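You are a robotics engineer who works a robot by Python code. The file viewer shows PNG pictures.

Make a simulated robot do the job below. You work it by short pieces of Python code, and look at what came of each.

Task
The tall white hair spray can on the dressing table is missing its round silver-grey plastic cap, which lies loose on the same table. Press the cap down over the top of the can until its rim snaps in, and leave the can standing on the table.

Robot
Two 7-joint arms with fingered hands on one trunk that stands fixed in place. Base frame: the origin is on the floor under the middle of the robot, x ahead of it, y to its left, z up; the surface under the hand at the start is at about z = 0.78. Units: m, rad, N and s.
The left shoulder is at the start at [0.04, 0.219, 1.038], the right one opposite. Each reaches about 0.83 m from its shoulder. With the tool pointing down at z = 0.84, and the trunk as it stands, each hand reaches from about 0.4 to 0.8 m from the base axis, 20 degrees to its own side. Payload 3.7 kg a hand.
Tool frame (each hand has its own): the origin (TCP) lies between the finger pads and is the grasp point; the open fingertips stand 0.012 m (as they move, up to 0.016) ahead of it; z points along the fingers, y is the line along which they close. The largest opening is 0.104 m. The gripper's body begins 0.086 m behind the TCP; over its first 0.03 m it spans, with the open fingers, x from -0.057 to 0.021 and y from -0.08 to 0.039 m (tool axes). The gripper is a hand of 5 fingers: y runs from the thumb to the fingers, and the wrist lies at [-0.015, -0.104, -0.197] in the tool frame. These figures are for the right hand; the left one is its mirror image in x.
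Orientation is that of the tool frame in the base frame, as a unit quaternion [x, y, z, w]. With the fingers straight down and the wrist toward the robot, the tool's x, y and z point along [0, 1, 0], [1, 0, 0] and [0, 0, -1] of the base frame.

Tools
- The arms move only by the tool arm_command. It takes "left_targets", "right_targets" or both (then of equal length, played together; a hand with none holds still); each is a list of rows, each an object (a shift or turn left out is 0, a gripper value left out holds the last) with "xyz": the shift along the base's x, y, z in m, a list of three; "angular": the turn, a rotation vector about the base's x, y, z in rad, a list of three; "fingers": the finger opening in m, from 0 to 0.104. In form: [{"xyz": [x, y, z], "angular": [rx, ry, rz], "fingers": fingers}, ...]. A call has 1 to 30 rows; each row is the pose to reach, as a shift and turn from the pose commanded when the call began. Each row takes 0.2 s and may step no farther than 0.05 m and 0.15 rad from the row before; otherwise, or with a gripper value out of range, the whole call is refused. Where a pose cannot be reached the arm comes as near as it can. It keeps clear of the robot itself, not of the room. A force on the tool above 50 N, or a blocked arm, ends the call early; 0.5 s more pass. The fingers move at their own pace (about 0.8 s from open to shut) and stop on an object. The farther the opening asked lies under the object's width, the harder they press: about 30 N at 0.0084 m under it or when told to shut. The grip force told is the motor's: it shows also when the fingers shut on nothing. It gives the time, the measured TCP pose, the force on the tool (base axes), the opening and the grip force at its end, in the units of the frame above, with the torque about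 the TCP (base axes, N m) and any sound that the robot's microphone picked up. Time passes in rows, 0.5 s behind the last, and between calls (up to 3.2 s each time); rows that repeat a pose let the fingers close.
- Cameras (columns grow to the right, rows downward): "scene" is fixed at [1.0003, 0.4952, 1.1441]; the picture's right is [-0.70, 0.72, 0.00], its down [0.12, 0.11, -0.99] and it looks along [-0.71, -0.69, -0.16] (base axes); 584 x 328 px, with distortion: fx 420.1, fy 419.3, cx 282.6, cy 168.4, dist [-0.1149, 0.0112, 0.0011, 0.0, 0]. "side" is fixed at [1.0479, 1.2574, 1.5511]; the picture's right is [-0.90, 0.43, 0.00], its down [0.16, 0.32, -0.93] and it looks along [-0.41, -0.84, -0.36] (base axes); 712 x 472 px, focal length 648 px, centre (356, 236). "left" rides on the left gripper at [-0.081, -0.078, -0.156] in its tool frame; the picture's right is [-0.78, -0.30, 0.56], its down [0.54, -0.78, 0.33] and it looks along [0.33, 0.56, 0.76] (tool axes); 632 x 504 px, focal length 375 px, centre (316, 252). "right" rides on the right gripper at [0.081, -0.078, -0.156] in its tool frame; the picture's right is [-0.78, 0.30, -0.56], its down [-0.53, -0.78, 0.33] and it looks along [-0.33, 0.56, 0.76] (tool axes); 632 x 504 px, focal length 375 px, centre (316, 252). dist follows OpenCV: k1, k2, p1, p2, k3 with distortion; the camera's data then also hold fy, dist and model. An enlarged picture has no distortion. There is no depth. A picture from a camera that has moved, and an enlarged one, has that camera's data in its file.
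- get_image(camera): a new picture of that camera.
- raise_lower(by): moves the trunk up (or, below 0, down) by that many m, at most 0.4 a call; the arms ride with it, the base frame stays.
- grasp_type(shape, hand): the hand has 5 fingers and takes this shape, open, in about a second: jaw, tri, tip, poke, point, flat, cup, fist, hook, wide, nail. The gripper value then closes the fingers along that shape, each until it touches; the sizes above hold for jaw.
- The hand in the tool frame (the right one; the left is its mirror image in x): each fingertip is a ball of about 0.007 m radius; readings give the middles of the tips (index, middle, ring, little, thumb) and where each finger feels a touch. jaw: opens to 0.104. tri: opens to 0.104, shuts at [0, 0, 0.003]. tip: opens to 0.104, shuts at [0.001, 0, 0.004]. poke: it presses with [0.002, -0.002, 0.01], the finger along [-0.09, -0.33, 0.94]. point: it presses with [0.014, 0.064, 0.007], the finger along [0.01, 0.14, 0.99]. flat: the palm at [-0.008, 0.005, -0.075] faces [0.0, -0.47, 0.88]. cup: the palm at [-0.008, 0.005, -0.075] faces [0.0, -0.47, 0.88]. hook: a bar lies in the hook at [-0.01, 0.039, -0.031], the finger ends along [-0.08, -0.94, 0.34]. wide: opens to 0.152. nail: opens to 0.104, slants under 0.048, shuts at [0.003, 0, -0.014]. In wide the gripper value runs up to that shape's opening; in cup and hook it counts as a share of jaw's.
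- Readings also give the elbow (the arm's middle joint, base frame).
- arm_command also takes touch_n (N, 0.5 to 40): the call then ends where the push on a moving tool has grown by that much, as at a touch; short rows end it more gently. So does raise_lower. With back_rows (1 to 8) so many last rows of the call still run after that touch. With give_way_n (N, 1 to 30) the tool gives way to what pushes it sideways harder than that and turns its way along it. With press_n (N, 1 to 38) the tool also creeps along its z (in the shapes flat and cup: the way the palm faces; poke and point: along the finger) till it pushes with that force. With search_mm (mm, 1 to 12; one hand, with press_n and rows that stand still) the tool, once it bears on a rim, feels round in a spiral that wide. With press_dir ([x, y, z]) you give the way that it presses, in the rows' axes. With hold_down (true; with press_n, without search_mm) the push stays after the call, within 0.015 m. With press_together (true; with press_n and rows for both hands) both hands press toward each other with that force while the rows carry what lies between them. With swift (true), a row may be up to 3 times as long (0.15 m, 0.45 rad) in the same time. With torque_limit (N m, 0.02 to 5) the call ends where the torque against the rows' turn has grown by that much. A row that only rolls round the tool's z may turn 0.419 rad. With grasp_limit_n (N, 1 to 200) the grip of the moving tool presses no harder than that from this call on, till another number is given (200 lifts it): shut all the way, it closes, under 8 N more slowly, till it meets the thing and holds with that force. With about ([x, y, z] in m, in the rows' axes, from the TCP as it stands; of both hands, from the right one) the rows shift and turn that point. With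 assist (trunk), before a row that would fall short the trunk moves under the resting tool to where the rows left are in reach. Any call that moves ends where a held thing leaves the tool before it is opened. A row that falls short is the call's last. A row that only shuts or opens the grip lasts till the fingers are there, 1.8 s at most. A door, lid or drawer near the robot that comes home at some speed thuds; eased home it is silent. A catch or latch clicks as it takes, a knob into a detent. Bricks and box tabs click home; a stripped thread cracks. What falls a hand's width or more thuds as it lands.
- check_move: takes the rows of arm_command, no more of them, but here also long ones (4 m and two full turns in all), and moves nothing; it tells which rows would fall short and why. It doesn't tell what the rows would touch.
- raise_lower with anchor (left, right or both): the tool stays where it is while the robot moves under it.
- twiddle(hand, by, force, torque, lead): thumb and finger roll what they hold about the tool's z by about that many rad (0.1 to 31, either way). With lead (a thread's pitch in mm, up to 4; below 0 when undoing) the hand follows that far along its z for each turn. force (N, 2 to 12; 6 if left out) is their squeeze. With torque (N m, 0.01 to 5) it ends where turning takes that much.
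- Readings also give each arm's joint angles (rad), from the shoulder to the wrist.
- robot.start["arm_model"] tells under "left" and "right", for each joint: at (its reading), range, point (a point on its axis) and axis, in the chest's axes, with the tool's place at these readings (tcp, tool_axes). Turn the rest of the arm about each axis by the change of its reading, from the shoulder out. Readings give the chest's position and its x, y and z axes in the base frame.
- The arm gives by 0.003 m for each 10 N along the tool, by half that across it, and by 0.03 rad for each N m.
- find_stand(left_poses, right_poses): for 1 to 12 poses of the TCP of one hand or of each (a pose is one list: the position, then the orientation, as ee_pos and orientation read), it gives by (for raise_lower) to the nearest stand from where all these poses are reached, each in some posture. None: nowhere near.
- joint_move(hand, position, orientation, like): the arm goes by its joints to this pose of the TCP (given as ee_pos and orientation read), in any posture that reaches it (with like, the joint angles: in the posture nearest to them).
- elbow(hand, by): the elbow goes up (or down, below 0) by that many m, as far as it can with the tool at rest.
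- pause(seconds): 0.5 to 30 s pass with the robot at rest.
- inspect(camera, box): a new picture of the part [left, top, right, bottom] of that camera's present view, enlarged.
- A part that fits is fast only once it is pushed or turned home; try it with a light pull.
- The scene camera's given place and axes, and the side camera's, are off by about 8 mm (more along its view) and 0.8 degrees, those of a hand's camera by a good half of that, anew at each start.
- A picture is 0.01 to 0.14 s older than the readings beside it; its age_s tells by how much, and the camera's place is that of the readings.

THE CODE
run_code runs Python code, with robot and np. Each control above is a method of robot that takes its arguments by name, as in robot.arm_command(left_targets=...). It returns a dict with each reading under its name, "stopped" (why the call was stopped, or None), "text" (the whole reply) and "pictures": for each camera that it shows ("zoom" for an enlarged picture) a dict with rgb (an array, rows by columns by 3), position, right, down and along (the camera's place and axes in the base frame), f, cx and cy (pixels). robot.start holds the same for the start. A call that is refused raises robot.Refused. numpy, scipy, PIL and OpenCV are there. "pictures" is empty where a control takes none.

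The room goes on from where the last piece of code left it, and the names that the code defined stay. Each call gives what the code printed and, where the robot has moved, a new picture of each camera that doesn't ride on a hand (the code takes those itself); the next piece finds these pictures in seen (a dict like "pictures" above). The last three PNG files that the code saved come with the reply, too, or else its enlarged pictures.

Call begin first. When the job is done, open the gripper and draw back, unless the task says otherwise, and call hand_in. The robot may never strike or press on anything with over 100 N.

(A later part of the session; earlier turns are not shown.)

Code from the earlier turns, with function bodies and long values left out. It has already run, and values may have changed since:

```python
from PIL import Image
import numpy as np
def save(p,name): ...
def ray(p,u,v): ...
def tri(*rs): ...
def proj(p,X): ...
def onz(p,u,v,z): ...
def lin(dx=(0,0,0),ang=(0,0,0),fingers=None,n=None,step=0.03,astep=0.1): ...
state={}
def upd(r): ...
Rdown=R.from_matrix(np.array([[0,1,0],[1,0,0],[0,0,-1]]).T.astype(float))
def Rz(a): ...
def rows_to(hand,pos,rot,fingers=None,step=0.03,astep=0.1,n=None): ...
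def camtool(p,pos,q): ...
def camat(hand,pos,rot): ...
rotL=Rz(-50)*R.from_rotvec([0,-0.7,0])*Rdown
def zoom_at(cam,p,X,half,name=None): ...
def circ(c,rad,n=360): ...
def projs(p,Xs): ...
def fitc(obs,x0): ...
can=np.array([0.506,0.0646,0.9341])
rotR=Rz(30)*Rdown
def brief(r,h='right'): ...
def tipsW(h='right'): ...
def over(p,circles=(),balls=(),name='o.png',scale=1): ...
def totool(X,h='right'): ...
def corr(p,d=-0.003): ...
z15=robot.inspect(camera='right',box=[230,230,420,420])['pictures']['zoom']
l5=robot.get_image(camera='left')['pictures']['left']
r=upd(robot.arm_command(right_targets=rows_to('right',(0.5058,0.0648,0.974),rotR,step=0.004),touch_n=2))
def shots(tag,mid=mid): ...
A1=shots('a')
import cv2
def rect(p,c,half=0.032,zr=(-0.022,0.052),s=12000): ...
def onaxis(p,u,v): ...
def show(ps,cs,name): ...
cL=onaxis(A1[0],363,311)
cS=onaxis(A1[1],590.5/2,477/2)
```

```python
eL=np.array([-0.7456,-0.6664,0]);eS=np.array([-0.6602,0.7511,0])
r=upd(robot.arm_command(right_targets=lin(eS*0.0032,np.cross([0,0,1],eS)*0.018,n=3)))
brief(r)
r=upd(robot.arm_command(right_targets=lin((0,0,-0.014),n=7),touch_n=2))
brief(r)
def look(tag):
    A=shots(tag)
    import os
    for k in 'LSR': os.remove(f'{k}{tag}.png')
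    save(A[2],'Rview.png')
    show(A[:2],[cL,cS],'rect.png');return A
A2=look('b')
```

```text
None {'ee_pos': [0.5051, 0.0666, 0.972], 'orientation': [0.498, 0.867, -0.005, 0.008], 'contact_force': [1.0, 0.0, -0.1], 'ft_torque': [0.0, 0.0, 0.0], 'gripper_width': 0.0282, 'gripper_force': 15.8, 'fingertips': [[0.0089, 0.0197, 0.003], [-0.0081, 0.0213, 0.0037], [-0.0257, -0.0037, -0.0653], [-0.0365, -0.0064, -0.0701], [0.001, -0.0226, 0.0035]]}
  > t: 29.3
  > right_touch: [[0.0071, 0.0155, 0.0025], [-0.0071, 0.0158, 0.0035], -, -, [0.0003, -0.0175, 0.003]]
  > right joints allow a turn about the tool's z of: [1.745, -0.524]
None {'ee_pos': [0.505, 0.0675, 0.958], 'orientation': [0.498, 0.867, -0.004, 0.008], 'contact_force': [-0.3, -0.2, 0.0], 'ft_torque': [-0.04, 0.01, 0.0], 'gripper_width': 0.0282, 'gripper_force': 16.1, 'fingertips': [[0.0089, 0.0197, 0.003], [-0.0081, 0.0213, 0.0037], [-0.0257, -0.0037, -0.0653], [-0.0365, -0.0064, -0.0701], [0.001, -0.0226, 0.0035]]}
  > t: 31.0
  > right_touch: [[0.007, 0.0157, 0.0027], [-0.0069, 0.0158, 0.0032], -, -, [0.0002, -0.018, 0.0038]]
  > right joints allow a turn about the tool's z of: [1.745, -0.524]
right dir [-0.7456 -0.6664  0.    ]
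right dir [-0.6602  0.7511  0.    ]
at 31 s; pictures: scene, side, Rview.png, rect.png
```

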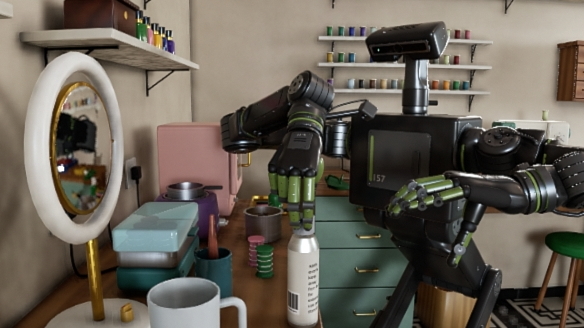

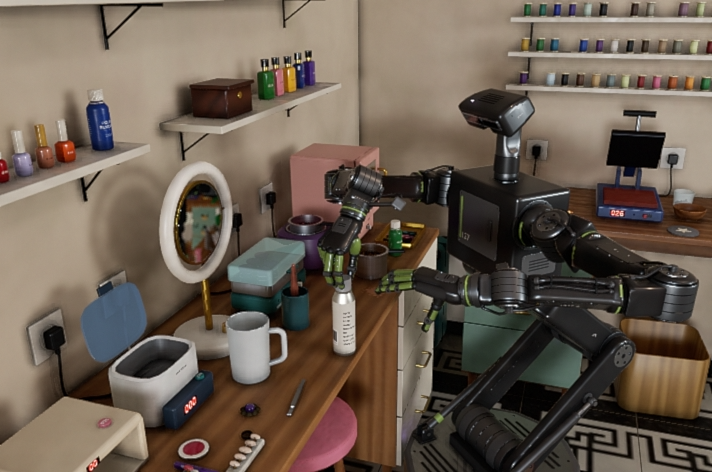

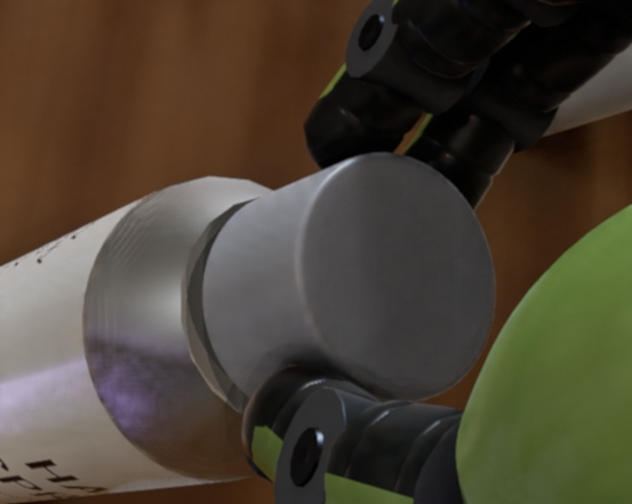

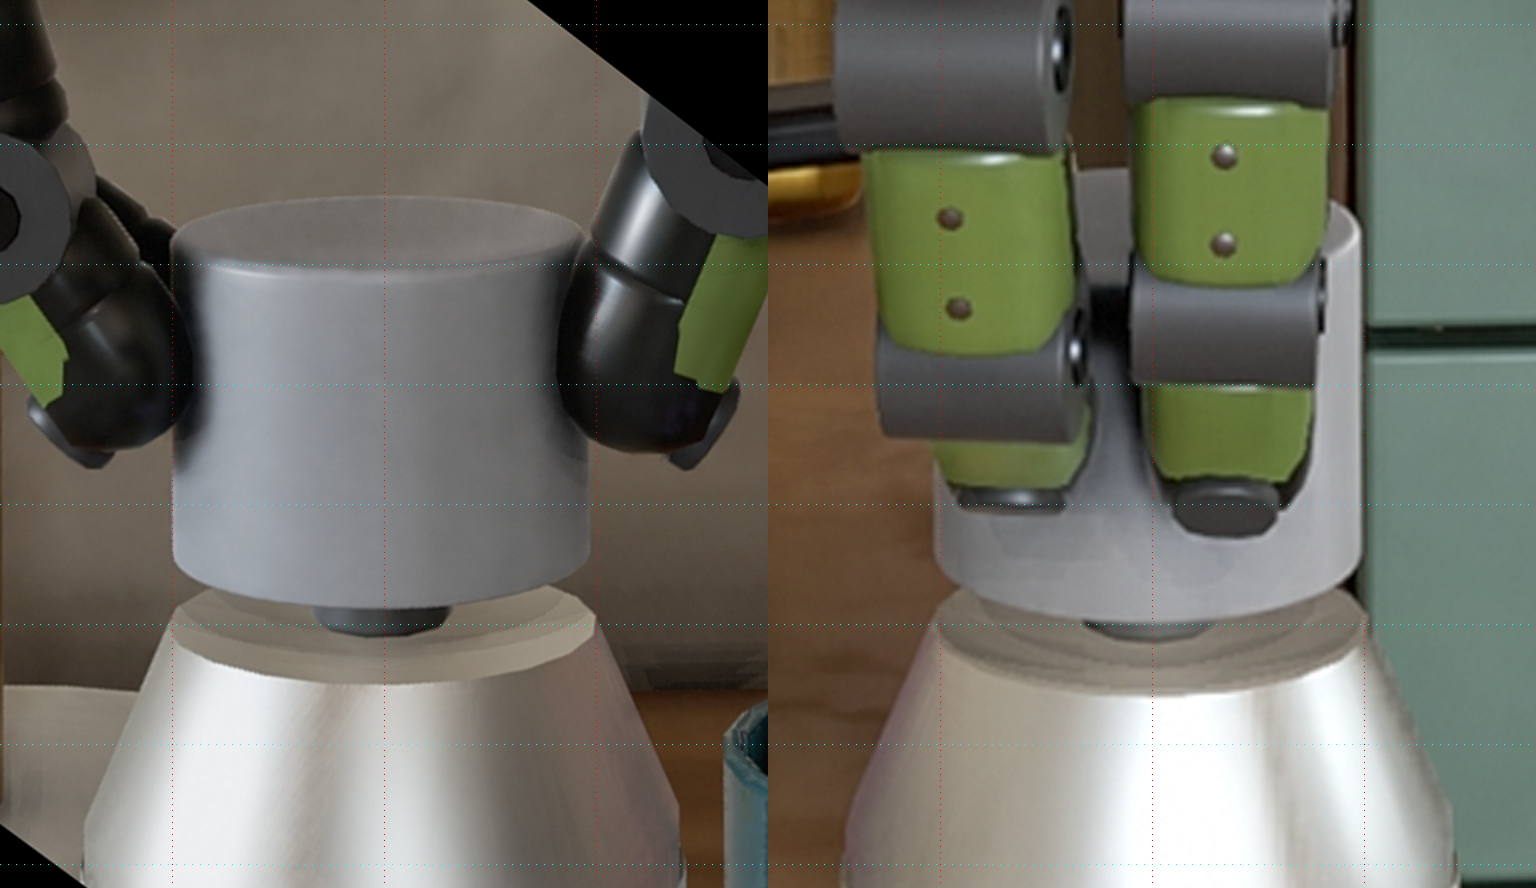

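```python
rows=[{'xyz':list(eS*0.0003+np.array([0,0,-0.0007*i]))} for i in range(1,14)]
r=upd(robot.arm_command(right_targets=rows,touch_n=2.5))
brief(r)
r=upd(robot.pause(seconds=0.6)); print(r['right_mean force'] if 'right_mean force' in r else r['text'])
A3=look('c')
```

```text
stopped in row 13 (right hand): the force on the tool changed by as much as was asked; the commanded pose now lies on the row's line, as far along as the tool got {'ee_pos': [0.5048, 0.0671, 0.9532], 'orientation': [0.499, 0.867, -0.004, 0.008], 'contact_force': [0.6, -0.3, 0.3], 'ft_torque': [-0.02, -0.01, -0.02], 'gripper_width': 0.0284, 'gripper_force': 16.1, 'fingertips': [[0.0089, 0.0197, 0.003], [-0.0094, 0.0211, 0.0024], [-0.0257, -0.0037, -0.0653], [-0.0365, -0.0064, -0.0701], [0.001, -0.0226, 0.0035]]}
  > t: 34.2
  > right_touch: [[0.0067, 0.0162, 0.003], [-0.0072, 0.0162, 0.0027], -, -, [-0.0001, -0.0172, 0.0031]]
  > right joints allow a turn about the tool's z of: [1.745, -0.524]
  > stopped in row 13 (right hand): the force on the tool changed by as much as was asked; the commanded pose now lies on the row's line, as far along as the tool got
[0.11, -0.03, 1.01]
right dir [-0.7456 -0.6664  0.    ]
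right dir [-0.6602  0.7511  0.    ]
at 35 s; pictures: scene, side, Rview.png, rect.png
```

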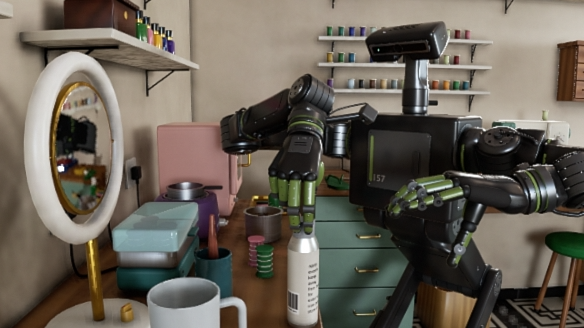

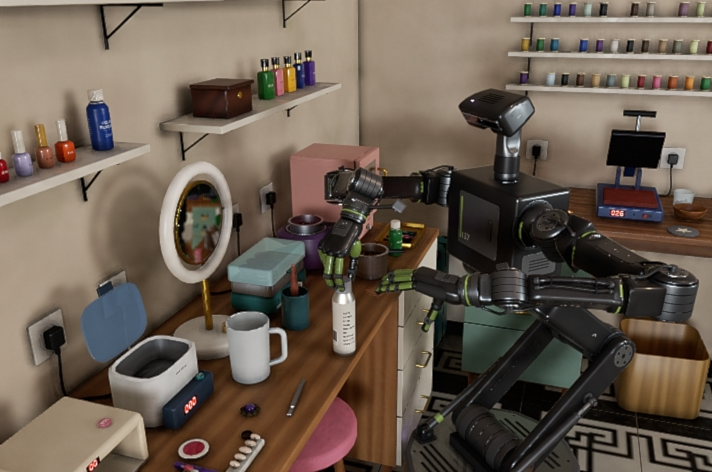

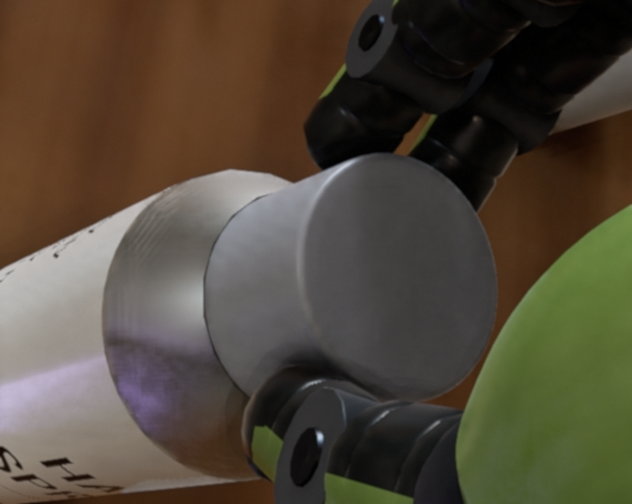

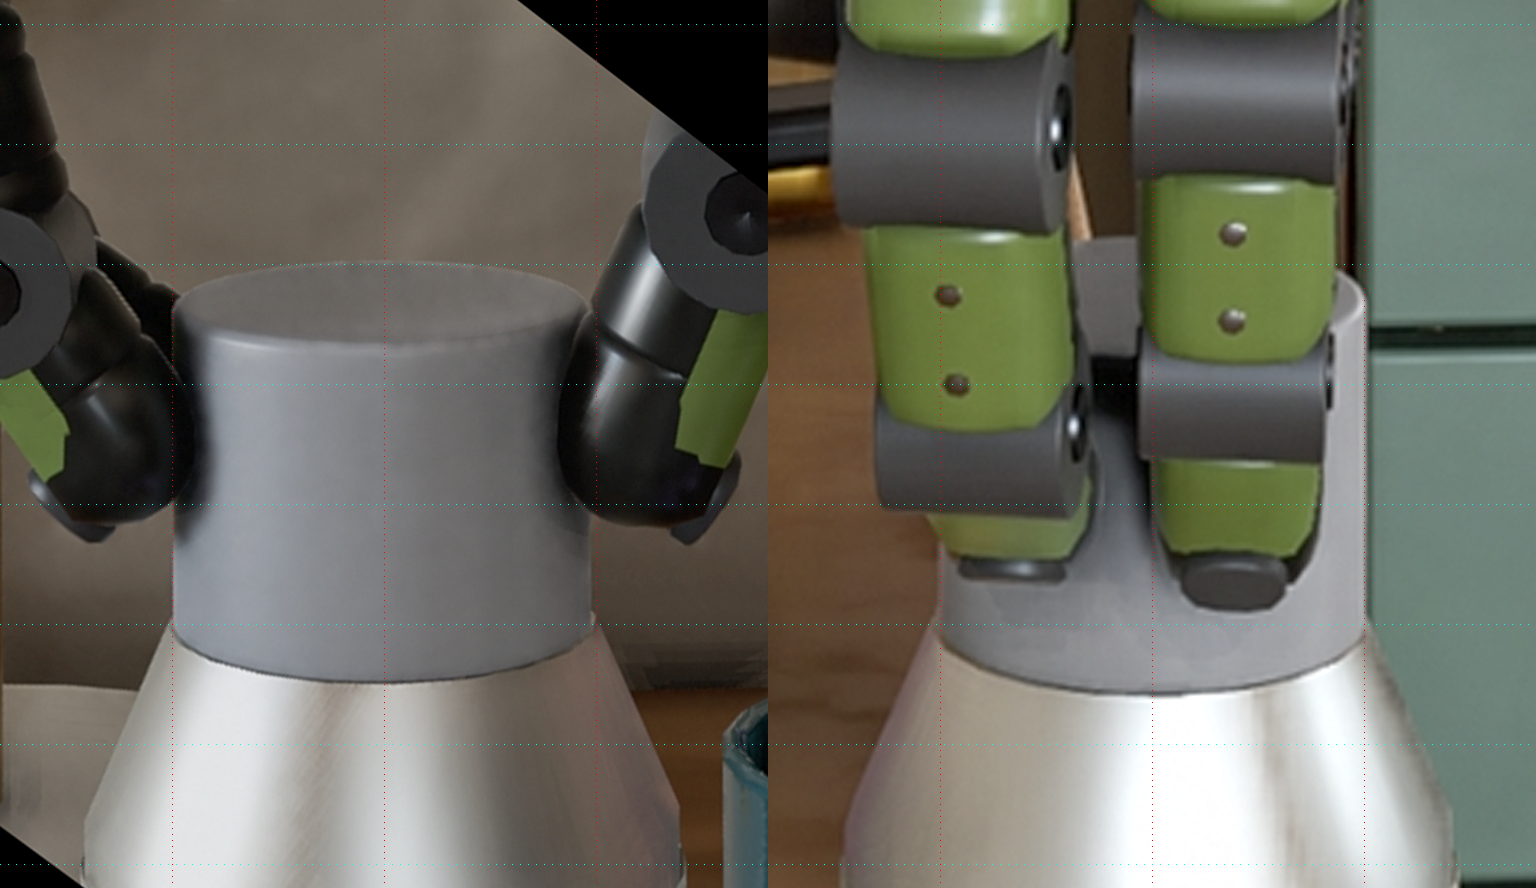

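```python
r=upd(robot.arm_command(right_targets=[{'fingers':0.0}]*3,grasp_limit_n=26))
brief(r); print(r.get('right_mean force'))
for i in range(4):
    r=upd(robot.arm_command(right_targets=[{'xyz':[0,0,-0.0012]}]*4))
    print(r['stopped'],r['right_ee_pos'],r.get('right_mean force'),r['right_ft_torque'],r['right_gripper_width'],[k for k in r if 'sound' in k], [l for l in r['text'].split('\n') if 'sound' in l or 'click' in l or 'snap' in l or 'heard' in l])
    f=r.get('right_mean force',r['right_contact_force'])
    if f[2]>14 or np.hypot(f[0],f[1])>3 or 'click' in r['text'] or 'snap' in r['text']: break
brief(r)
A4=look('d')
```

```text
None {'ee_pos': [0.5046, 0.0674, 0.9532], 'orientation': [0.498, 0.867, -0.004, 0.008], 'contact_force': [-0.1, 0.3, 0.9], 'ft_torque': [-0.01, 0.0, -0.02], 'gripper_width': 0.026, 'gripper_force': 26.0, 'fingertips': [[0.0087, 0.019, 0.0027], [-0.0106, 0.0199, 0.0029], [-0.0257, -0.0037, -0.0653], [-0.0365, -0.0064, -0.0701], [-0.0003, -0.0217, 0.0026]]}
  > t: 35.5
  > right_touch: [[0.0056, 0.0155, 0.004], [-0.0094, 0.0159, 0.0029], -, -, [-0.0018, -0.0169, 0.0031]]
  > right joints allow a turn about the tool's z of: [1.745, -0.524]
[-0.27, -0.08, 0.53]
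None [0.5053, 0.0676, 0.9532] [0.11, 0.11, 2.59] [0.01, 0.01, -0.03] 0.0253 [] []
None [0.5056, 0.0678, 0.953] [0.19, -0.09, 4.4] [0.0, 0.04, -0.03] 0.0253 [] []
None [0.5058, 0.068, 0.9529] [-0.12, -0.11, 6.23] [0.03, -0.01, -0.01] 0.0251 [] []
None [0.5054, 0.0679, 0.9528] [0.57, 0.52, 7.44] [-0.01, 0.02, 0.0] 0.0251 [] []
None {'ee_pos': [0.5054, 0.0679, 0.9528], 'orientation': [0.5, 0.866, -0.003, 0.009], 'contact_force': [1.0, -0.5, 7.6], 'ft_torque': [-0.01, 0.02, 0.0], 'gripper_width': 0.0251, 'gripper_force': 25.9, 'fingertips': [[0.0087, 0.019, 0.0027], [-0.009, 0.0214, 0.0026], [-0.0257, -0.0037, -0.0653], [-0.0365, -0.0064, -0.0701], [-0.0015, -0.0225, 0.0023]]}
  > t: 39.4
  > right_touch: [[0.0062, 0.0163, 0.0044], [-0.0076, 0.0167, 0.0033], -, -, [-0.0006, -0.0182, 0.0031]]
  > right joints allow a turn about the tool's z of: [1.745, -0.524]
right dir [-0.7449 -0.6672  0.    ]
right dir [-0.6602  0.7511  0.    ]
at 39 s; pictures: scene, side, Rview.png, rect.png
```

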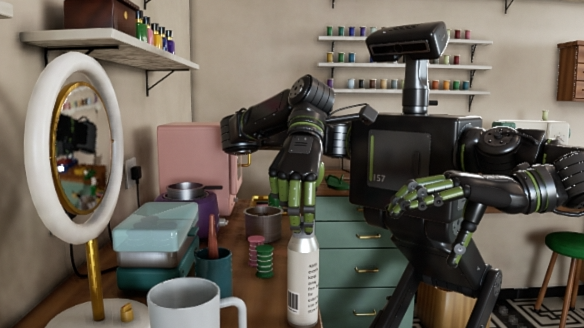

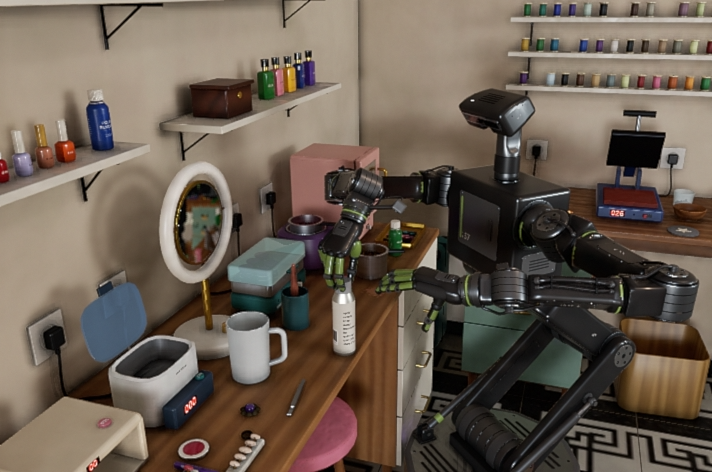

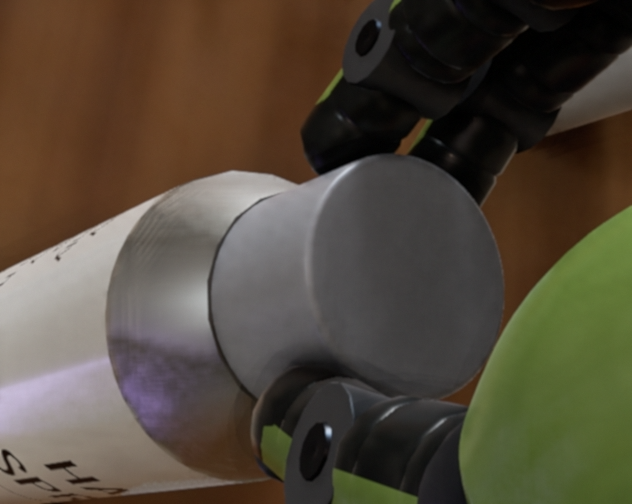

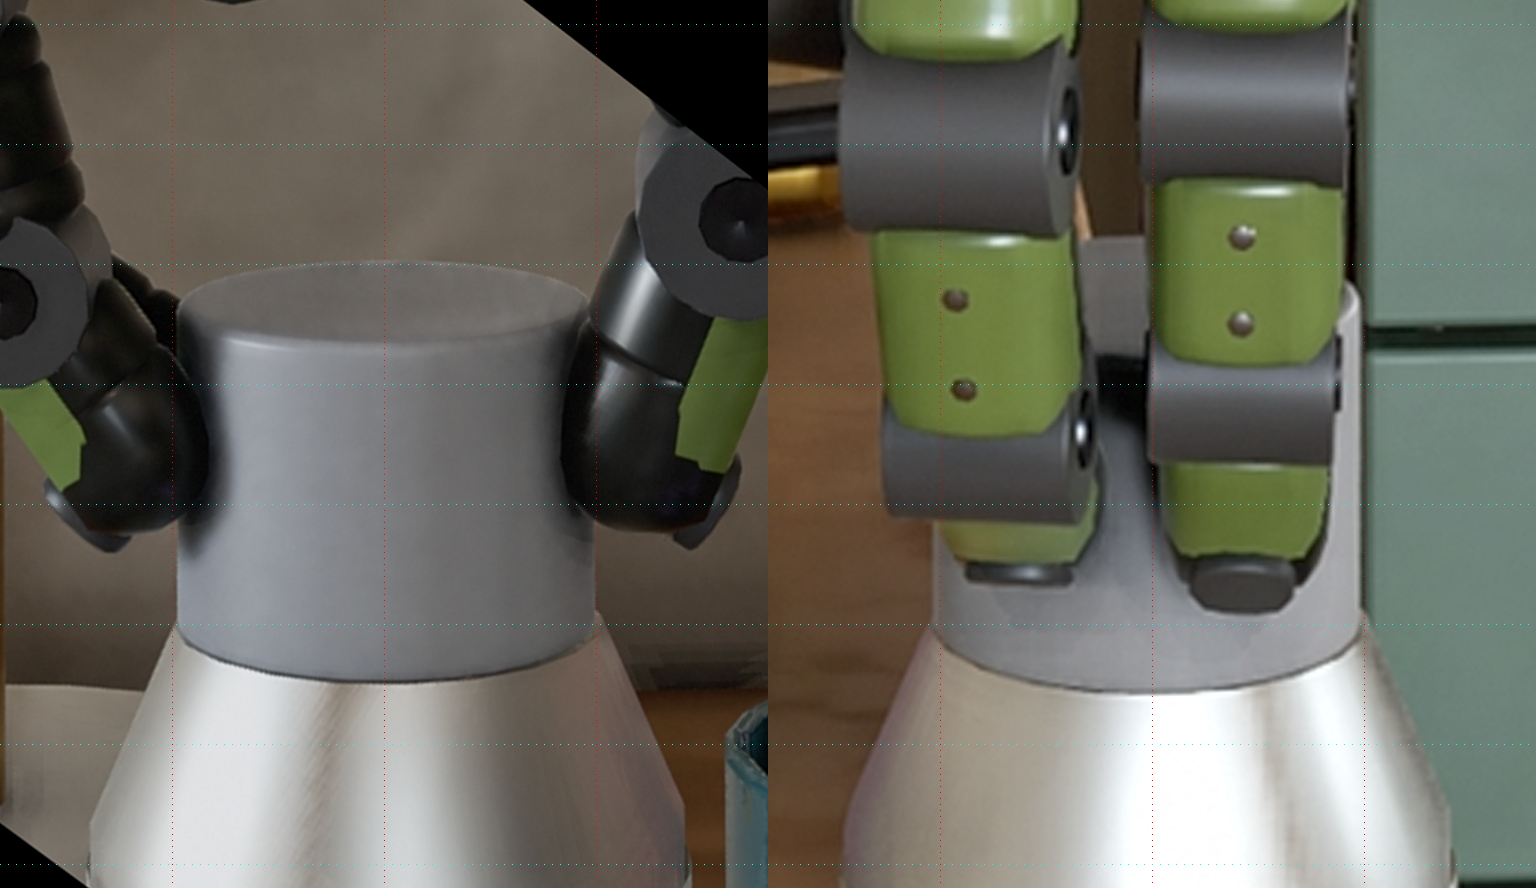

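```python
def extra(r): return [l for l in r['text'].split('\n') if not any(l.startswith(x) for x in('left','right','chest','trunk','t:'))]
for i in range(8):
    r=upd(robot.arm_command(right_targets=[{'xyz':[0,0,-0.0015]}]*3))
    print(r['stopped'],r['right_ee_pos'],r.get('right_mean force'),r['right_ft_torque'],r['right_gripper_width'],extra(r))
    f=r.get('right_mean force',r['right_contact_force'])
    if f[2]>21 or np.hypot(f[0],f[1])>3 or extra(r) or r['right_ee_pos'][2]<0.9495: break
brief(r)
A5=look('e')
```

```text
None [0.5033, 0.0687, 0.9535] [0.26, -0.37, 10.01] [-0.02, 0.03, -0.01] 0.0251 ['heard: snap']
None {'ee_pos': [0.5033, 0.0687, 0.9535], 'orientation': [0.5, 0.866, -0.002, 0.009], 'contact_force': [-0.2, 0.0, 11.0], 'ft_torque': [-0.02, 0.03, -0.01], 'gripper_width': 0.0251, 'gripper_force': 26.4, 'fingertips': [[0.0083, 0.0193, 0.0042], [-0.009, 0.0214, 0.0026], [-0.0257, -0.0037, -0.0653], [-0.0365, -0.0064, -0.0701], [-0.0015, -0.0225, 0.0023]]}
  > t: 40.1
  > right_touch: [[0.0051, 0.0162, 0.0044], [-0.0077, 0.0173, 0.0026], -, -, [-0.0011, -0.0184, 0.0038]]
  > right joints allow a turn about the tool's z of: [1.745, -0.524]
  > heard: snap
right dir [-0.7445 -0.6676  0.    ]
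right dir [-0.6602  0.7511  0.    ]
at 40 s; pictures: scene, side, Rview.png, rect.png
```

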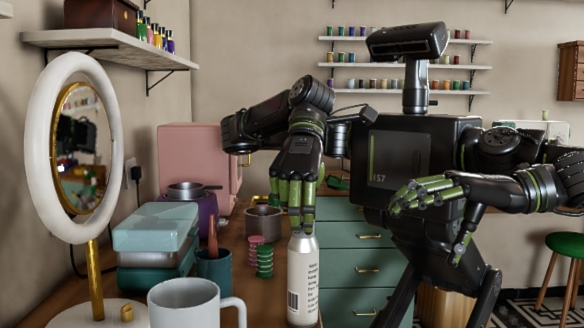

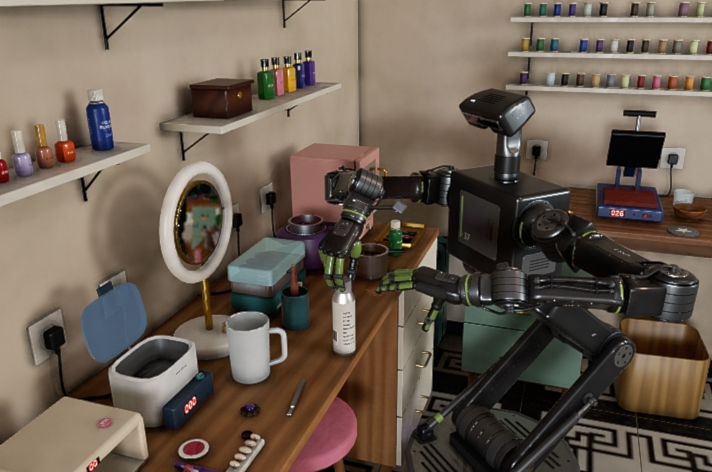

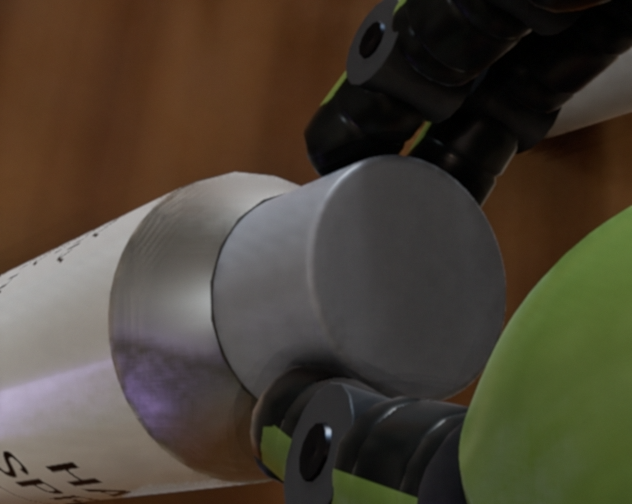

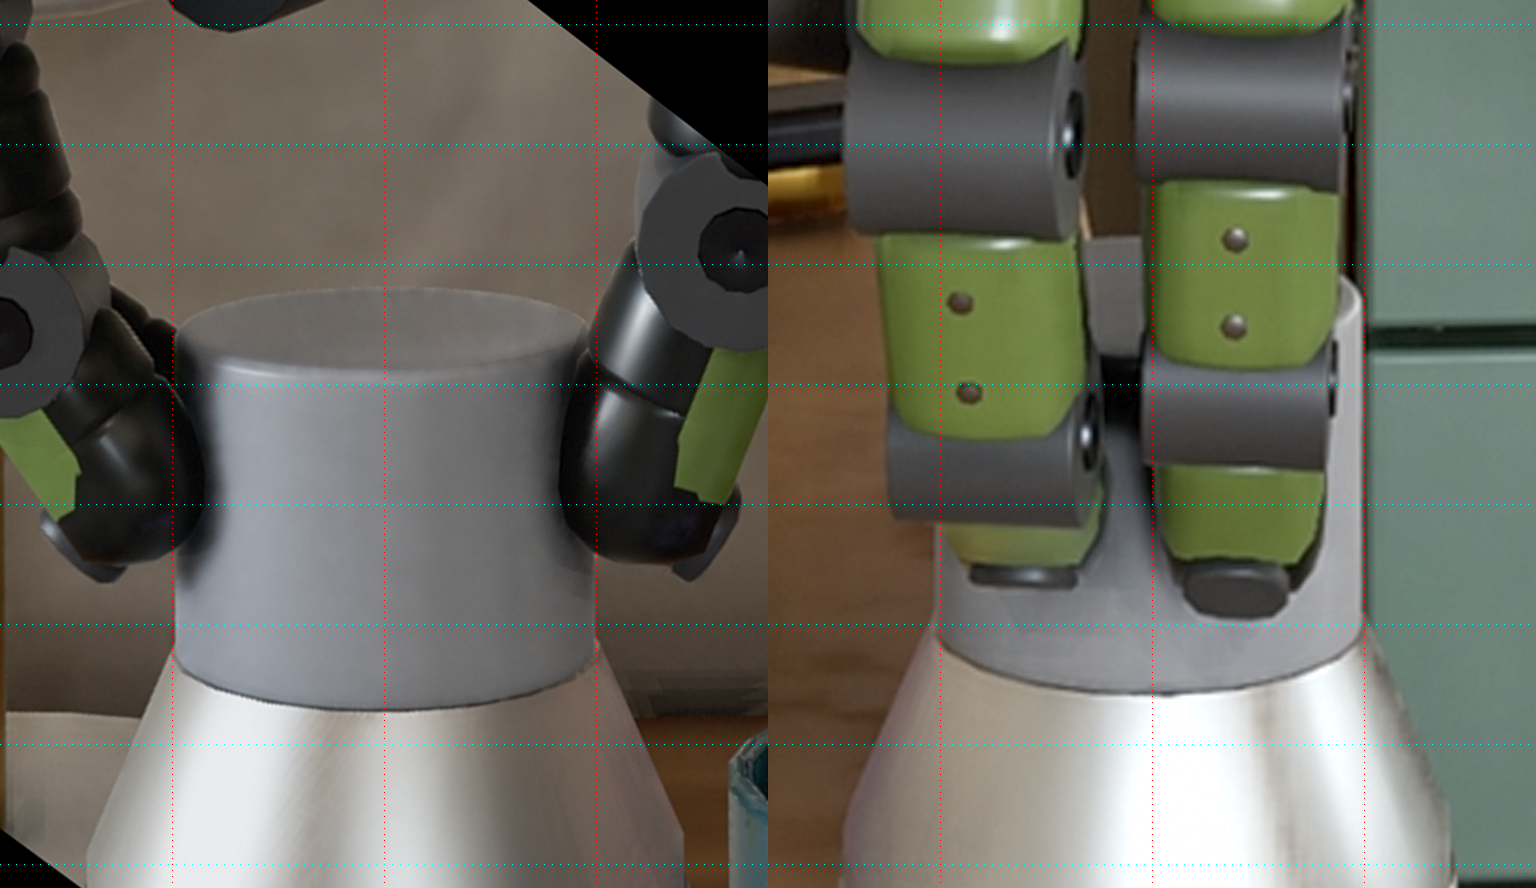

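```python
r=upd(robot.arm_command(right_targets=[{'xyz':[0,0,-0.002]}]*4))
print(r['stopped'],r['right_ee_pos'],r.get('right_mean force'),extra(r))
rows=lin((0,0,0.0085),n=6);rows+=[rows[-1]]*3
r=upd(robot.arm_command(right_targets=rows))
print(r['stopped'],r['right_ee_pos'],r.get('right_mean force'),extra(r))
b0=robot.inspect(camera='side',box=[285,280,404,359])['pictures']['zoom']
rows=lin((0,0,0.004),n=4);rows+=[rows[-1]]*5
r=upd(robot.arm_command(right_targets=rows))
print(r['stopped'],r['right_ee_pos'],r.get('right_mean force'),extra(r))
b1=robot.inspect(camera='side',box=[285,280,404,359])['pictures']['zoom']
Image.fromarray(np.hstack([b0['rgb'][:,200:520],b1['rgb'][:,200:520]])).save('pull.png')
A6=look('f')
```

```text
None [0.5032, 0.0684, 0.9534] [0.01, 0.49, 11.98] []
None [0.5045, 0.0669, 0.9536] [0.5, 0.24, 1.2] []
None [0.5041, 0.0667, 0.9567] [0.32, 0.04, -1.57] []
right dir [-0.7471 -0.6647  0.    ]
right dir [-0.6602  0.7511  0.    ]
at 45 s; pictures: scene, side, pull.png, Rview.png, rect.png
```

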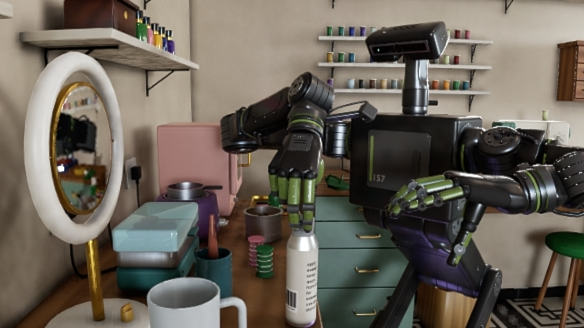

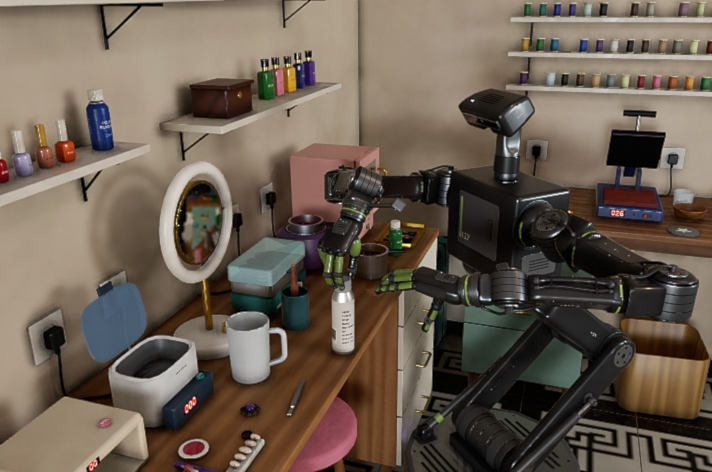

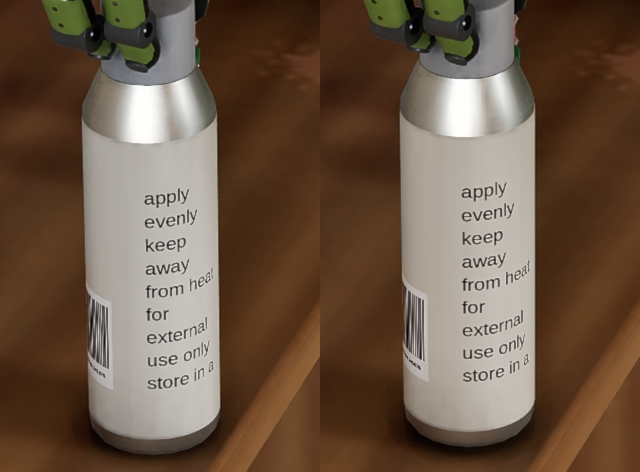

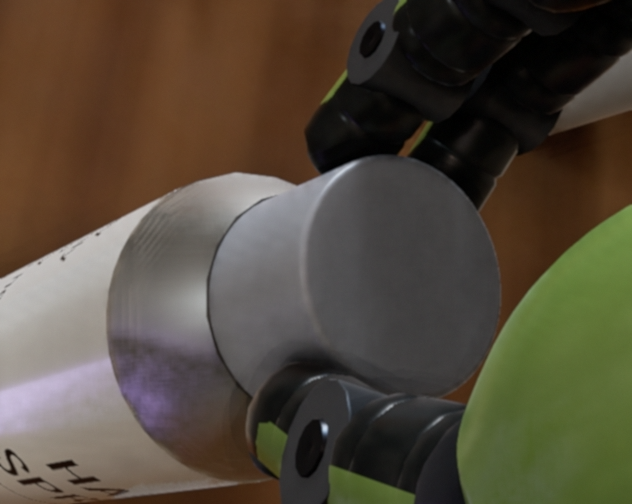

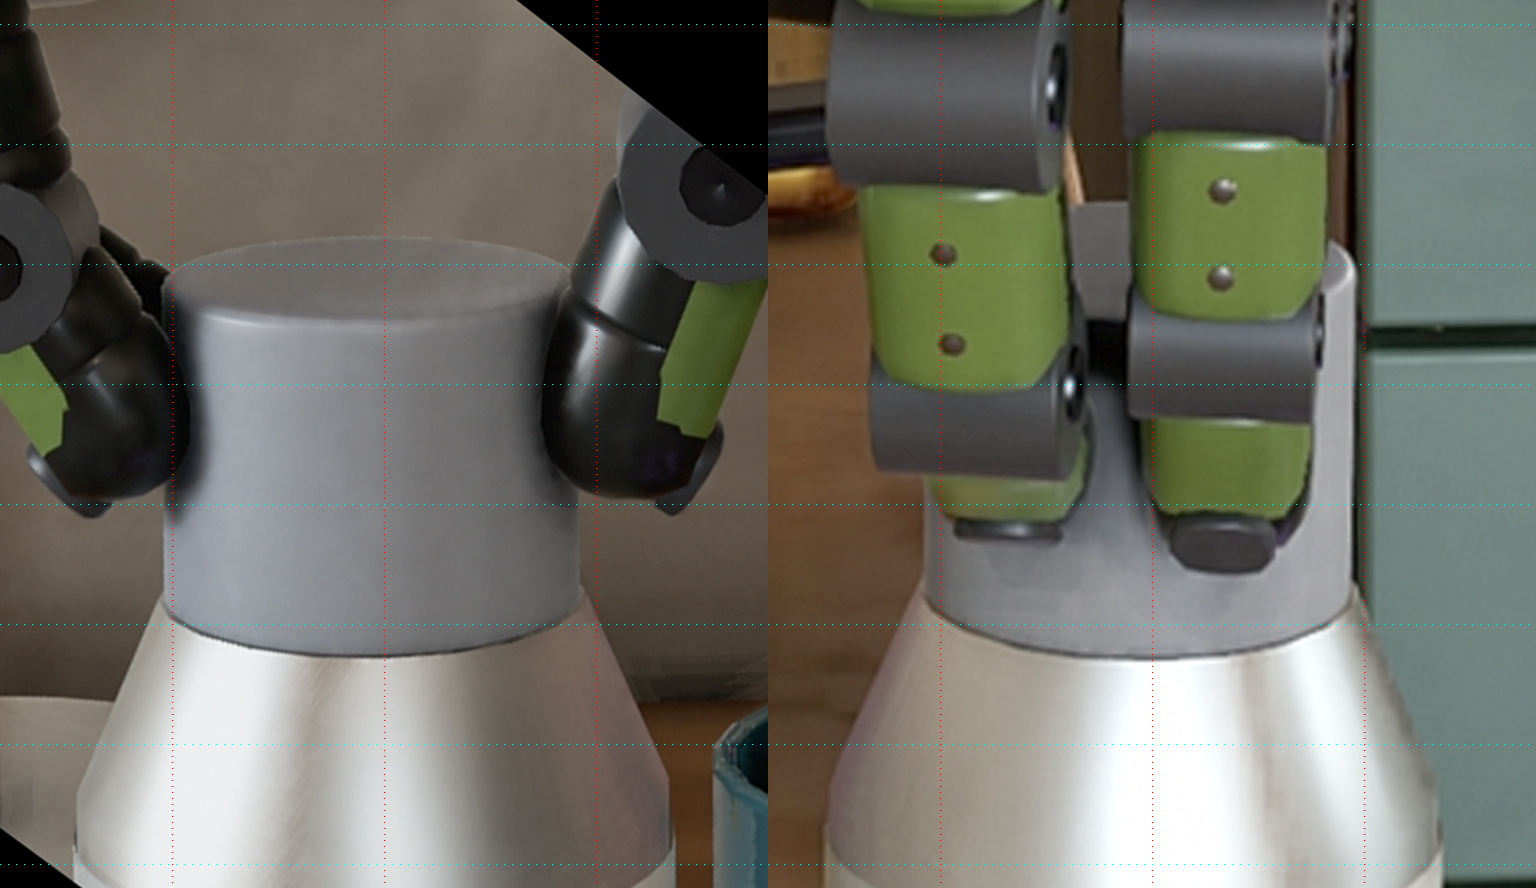

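```python
rows=lin((0,0,-0.0042),n=7);rows+=[rows[-1]]*4
r=upd(robot.arm_command(right_targets=rows))
print(r['stopped'],r['right_ee_pos'],r.get('right_mean force'),extra(r))
f=r['right_mean force'][2]
if f<0.2:
    r=upd(robot.arm_command(right_targets=[{'xyz':[0,0,-0.001]}]*4)); print(r['right_ee_pos'],r.get('right_mean force'))
assert r['right_mean force'][2]>0
r=upd(robot.arm_command(right_targets=[{'fingers':0.0}]*4,grasp_limit_n=6))
print(r['stopped'],r['right_ee_pos'],r.get('right_mean force'),r['right_gripper_width'],extra(r))
r=upd(robot.arm_command(right_targets=[{'fingers':w} for w in (0.034,0.04,0.046,0.052,0.06,0.06)]))
brief(r)
A7=look('g')
```

```text
None [0.5044, 0.0667, 0.9538] [-0.15, -0.19, 1.6] []
None [0.5046, 0.067, 0.954] [0.45, -0.39, 2.12] 0.0281 []
None {'ee_pos': [0.5046, 0.067, 0.9535], 'orientation': [0.5, 0.866, -0.004, 0.006], 'contact_force': [0.3, -0.4, 0.7], 'ft_torque': [-0.01, 0.02, -0.03], 'gripper_width': 0.0596, 'gripper_force': 0.0, 'fingertips': [[0.0085, 0.0372, 0.0042], [-0.0091, 0.0371, 0.0039], [-0.025, -0.0069, -0.0561], [-0.0354, -0.0085, -0.0619], [-0.0002, -0.038, 0.0026]]}
  > t: 51.2
  > right joints allow a turn about the tool's z of: [1.745, -0.524]
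right dir [-0.747  -0.6649  0.    ]
right dir [-0.6602  0.7511  0.    ]
at 51 s; pictures: scene, side, Rview.png, rect.png
```

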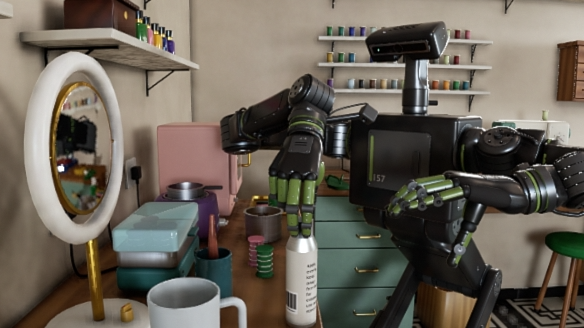

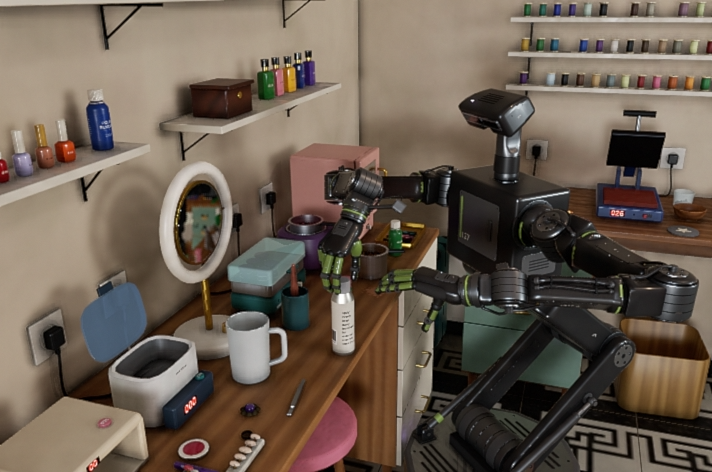

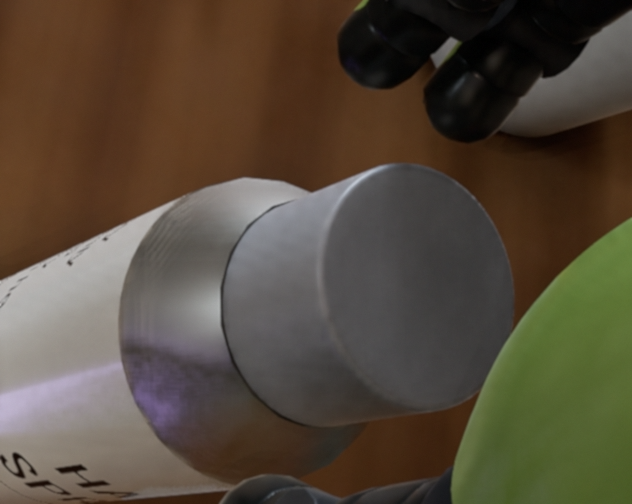

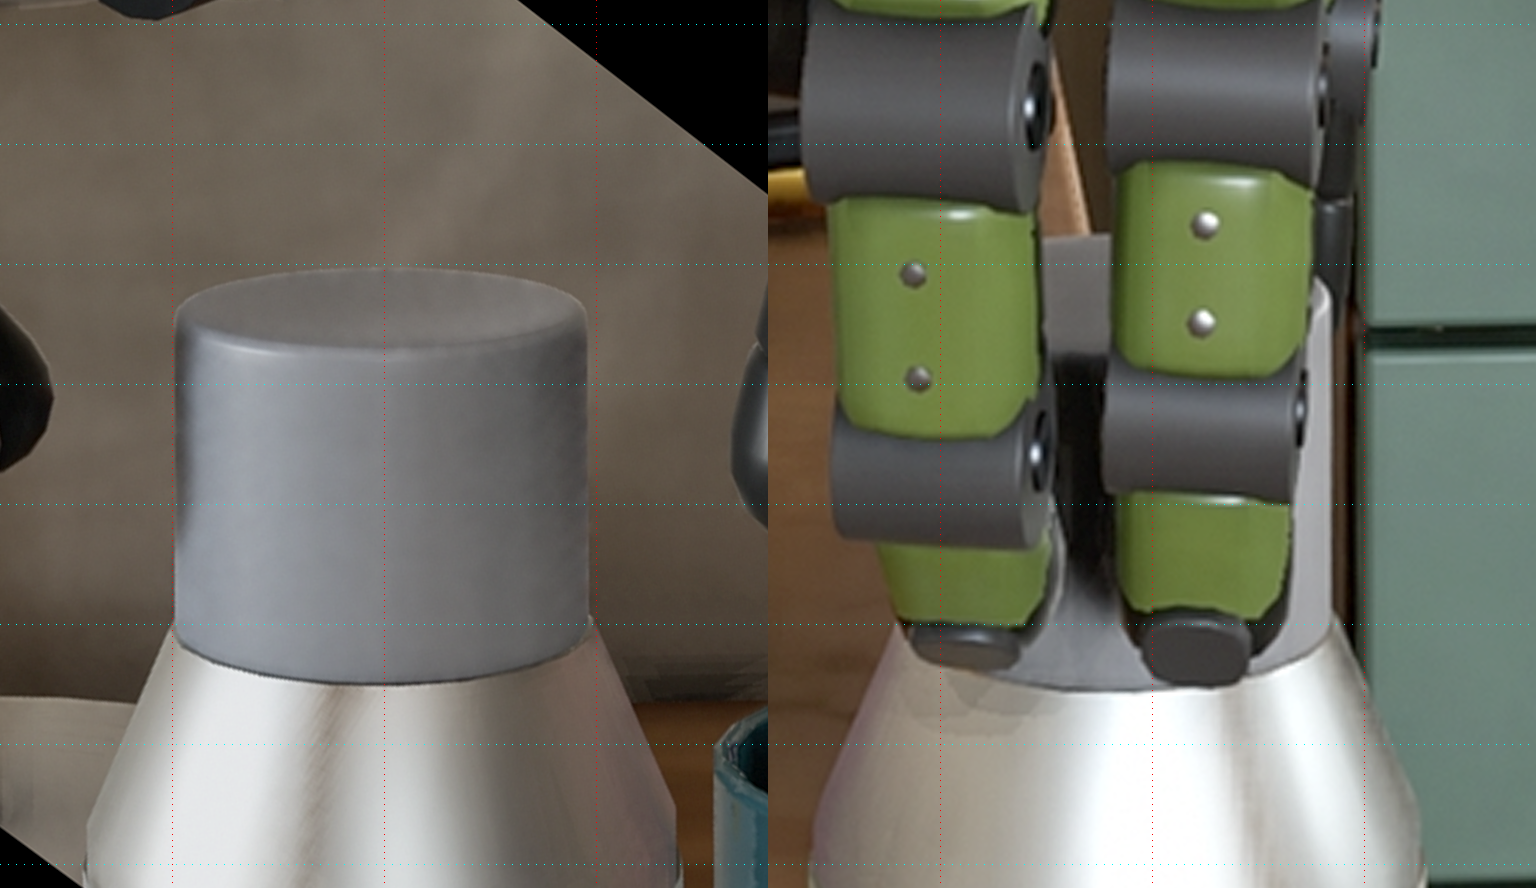

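```python
r=upd(robot.arm_command(right_targets=lin((0,0,0.06),n=6,fingers=0.07)))
print(r['stopped'],r['right_ee_pos'],extra(r))
rr=rows_to('right',(0.52,-0.13,1.13),Rz(10)*Rdown,fingers=0.1,step=0.02)
ll=rows_to('left',(0.42,0.29,1.03),rotL,n=len(rr))
c=robot.check_move(right_targets=rr,left_targets=ll)['text'];print(c)
if 'every row is in reach' in c:
    r=upd(robot.arm_command(right_targets=rr,left_targets=ll)); print(r['stopped'],r['right_ee_pos'],r['left_ee_pos'],extra(r))
r=upd(robot.pause(seconds=2)); print(extra(r))
f1=robot.inspect(camera='scene',box=[230,205,350,328])['pictures']['zoom']; save(f1,'f1.png')
f2=robot.inspect(camera='side',box=[290,260,400,370])['pictures']['zoom']; save(f2,'f2.png')
f3=robot.get_image(camera='left')['pictures']['left']; save(f3,'f3.png')
```

```text
None [0.5043, 0.0664, 1.0137] []
every row is in reach
left fingertips at the last pose, as now bent (base frame): [[0.446, 0.248, 1.065], [0.46, 0.258, 1.065], [0.472, 0.27, 1.069], [0.474, 0.291, 1.082], [0.393, 0.321, 0.991]]
right fingertips at the last pose, as now bent (base frame): [[0.559, -0.113, 1.125], [0.563, -0.131, 1.125], [0.517, -0.155, 1.185], [0.517, -0.166, 1.191], [0.478, -0.136, 1.126]]
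None [0.5207, -0.128, 1.1303] [0.4214, 0.2862, 1.03] []
[]
at 58 s; pictures: scene, side, f1.png, f2.png, f3.png
```

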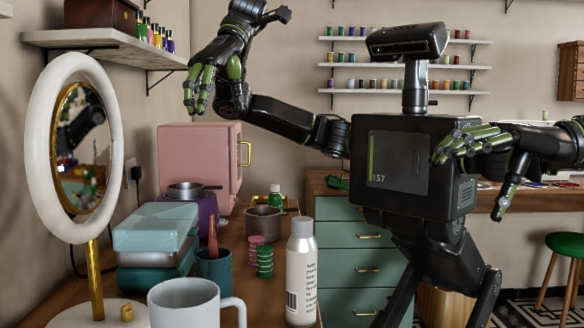

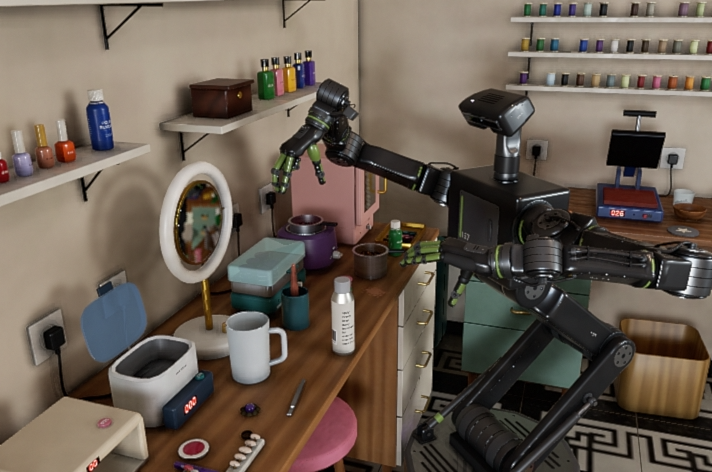

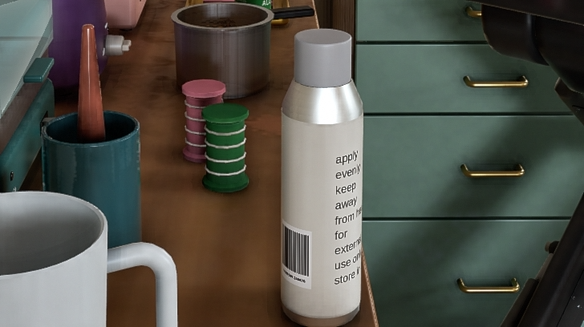

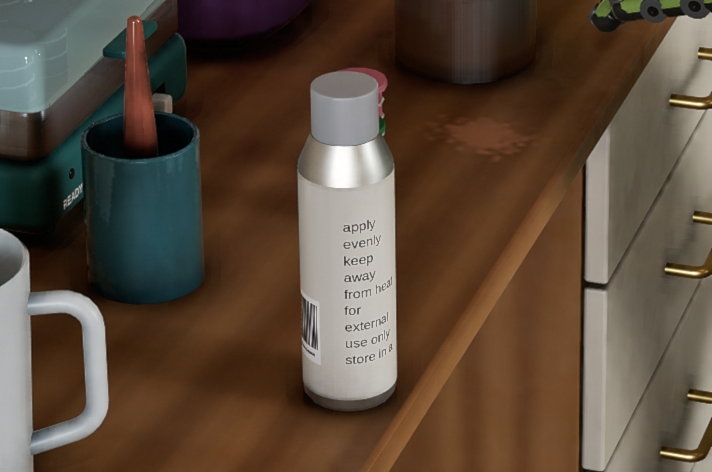

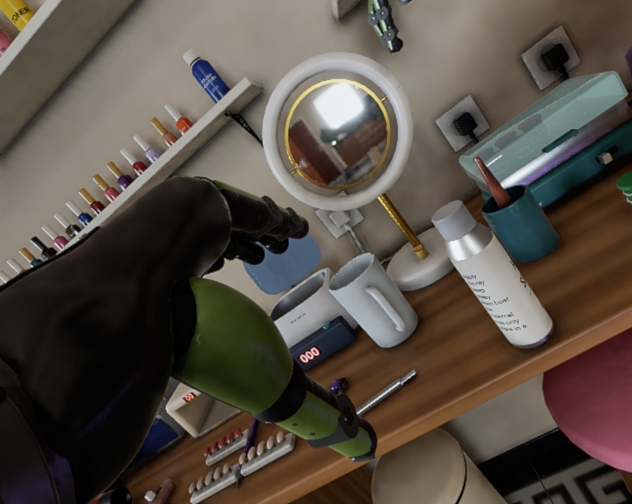

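Request:
hand_in()

```text
Handed in.
```

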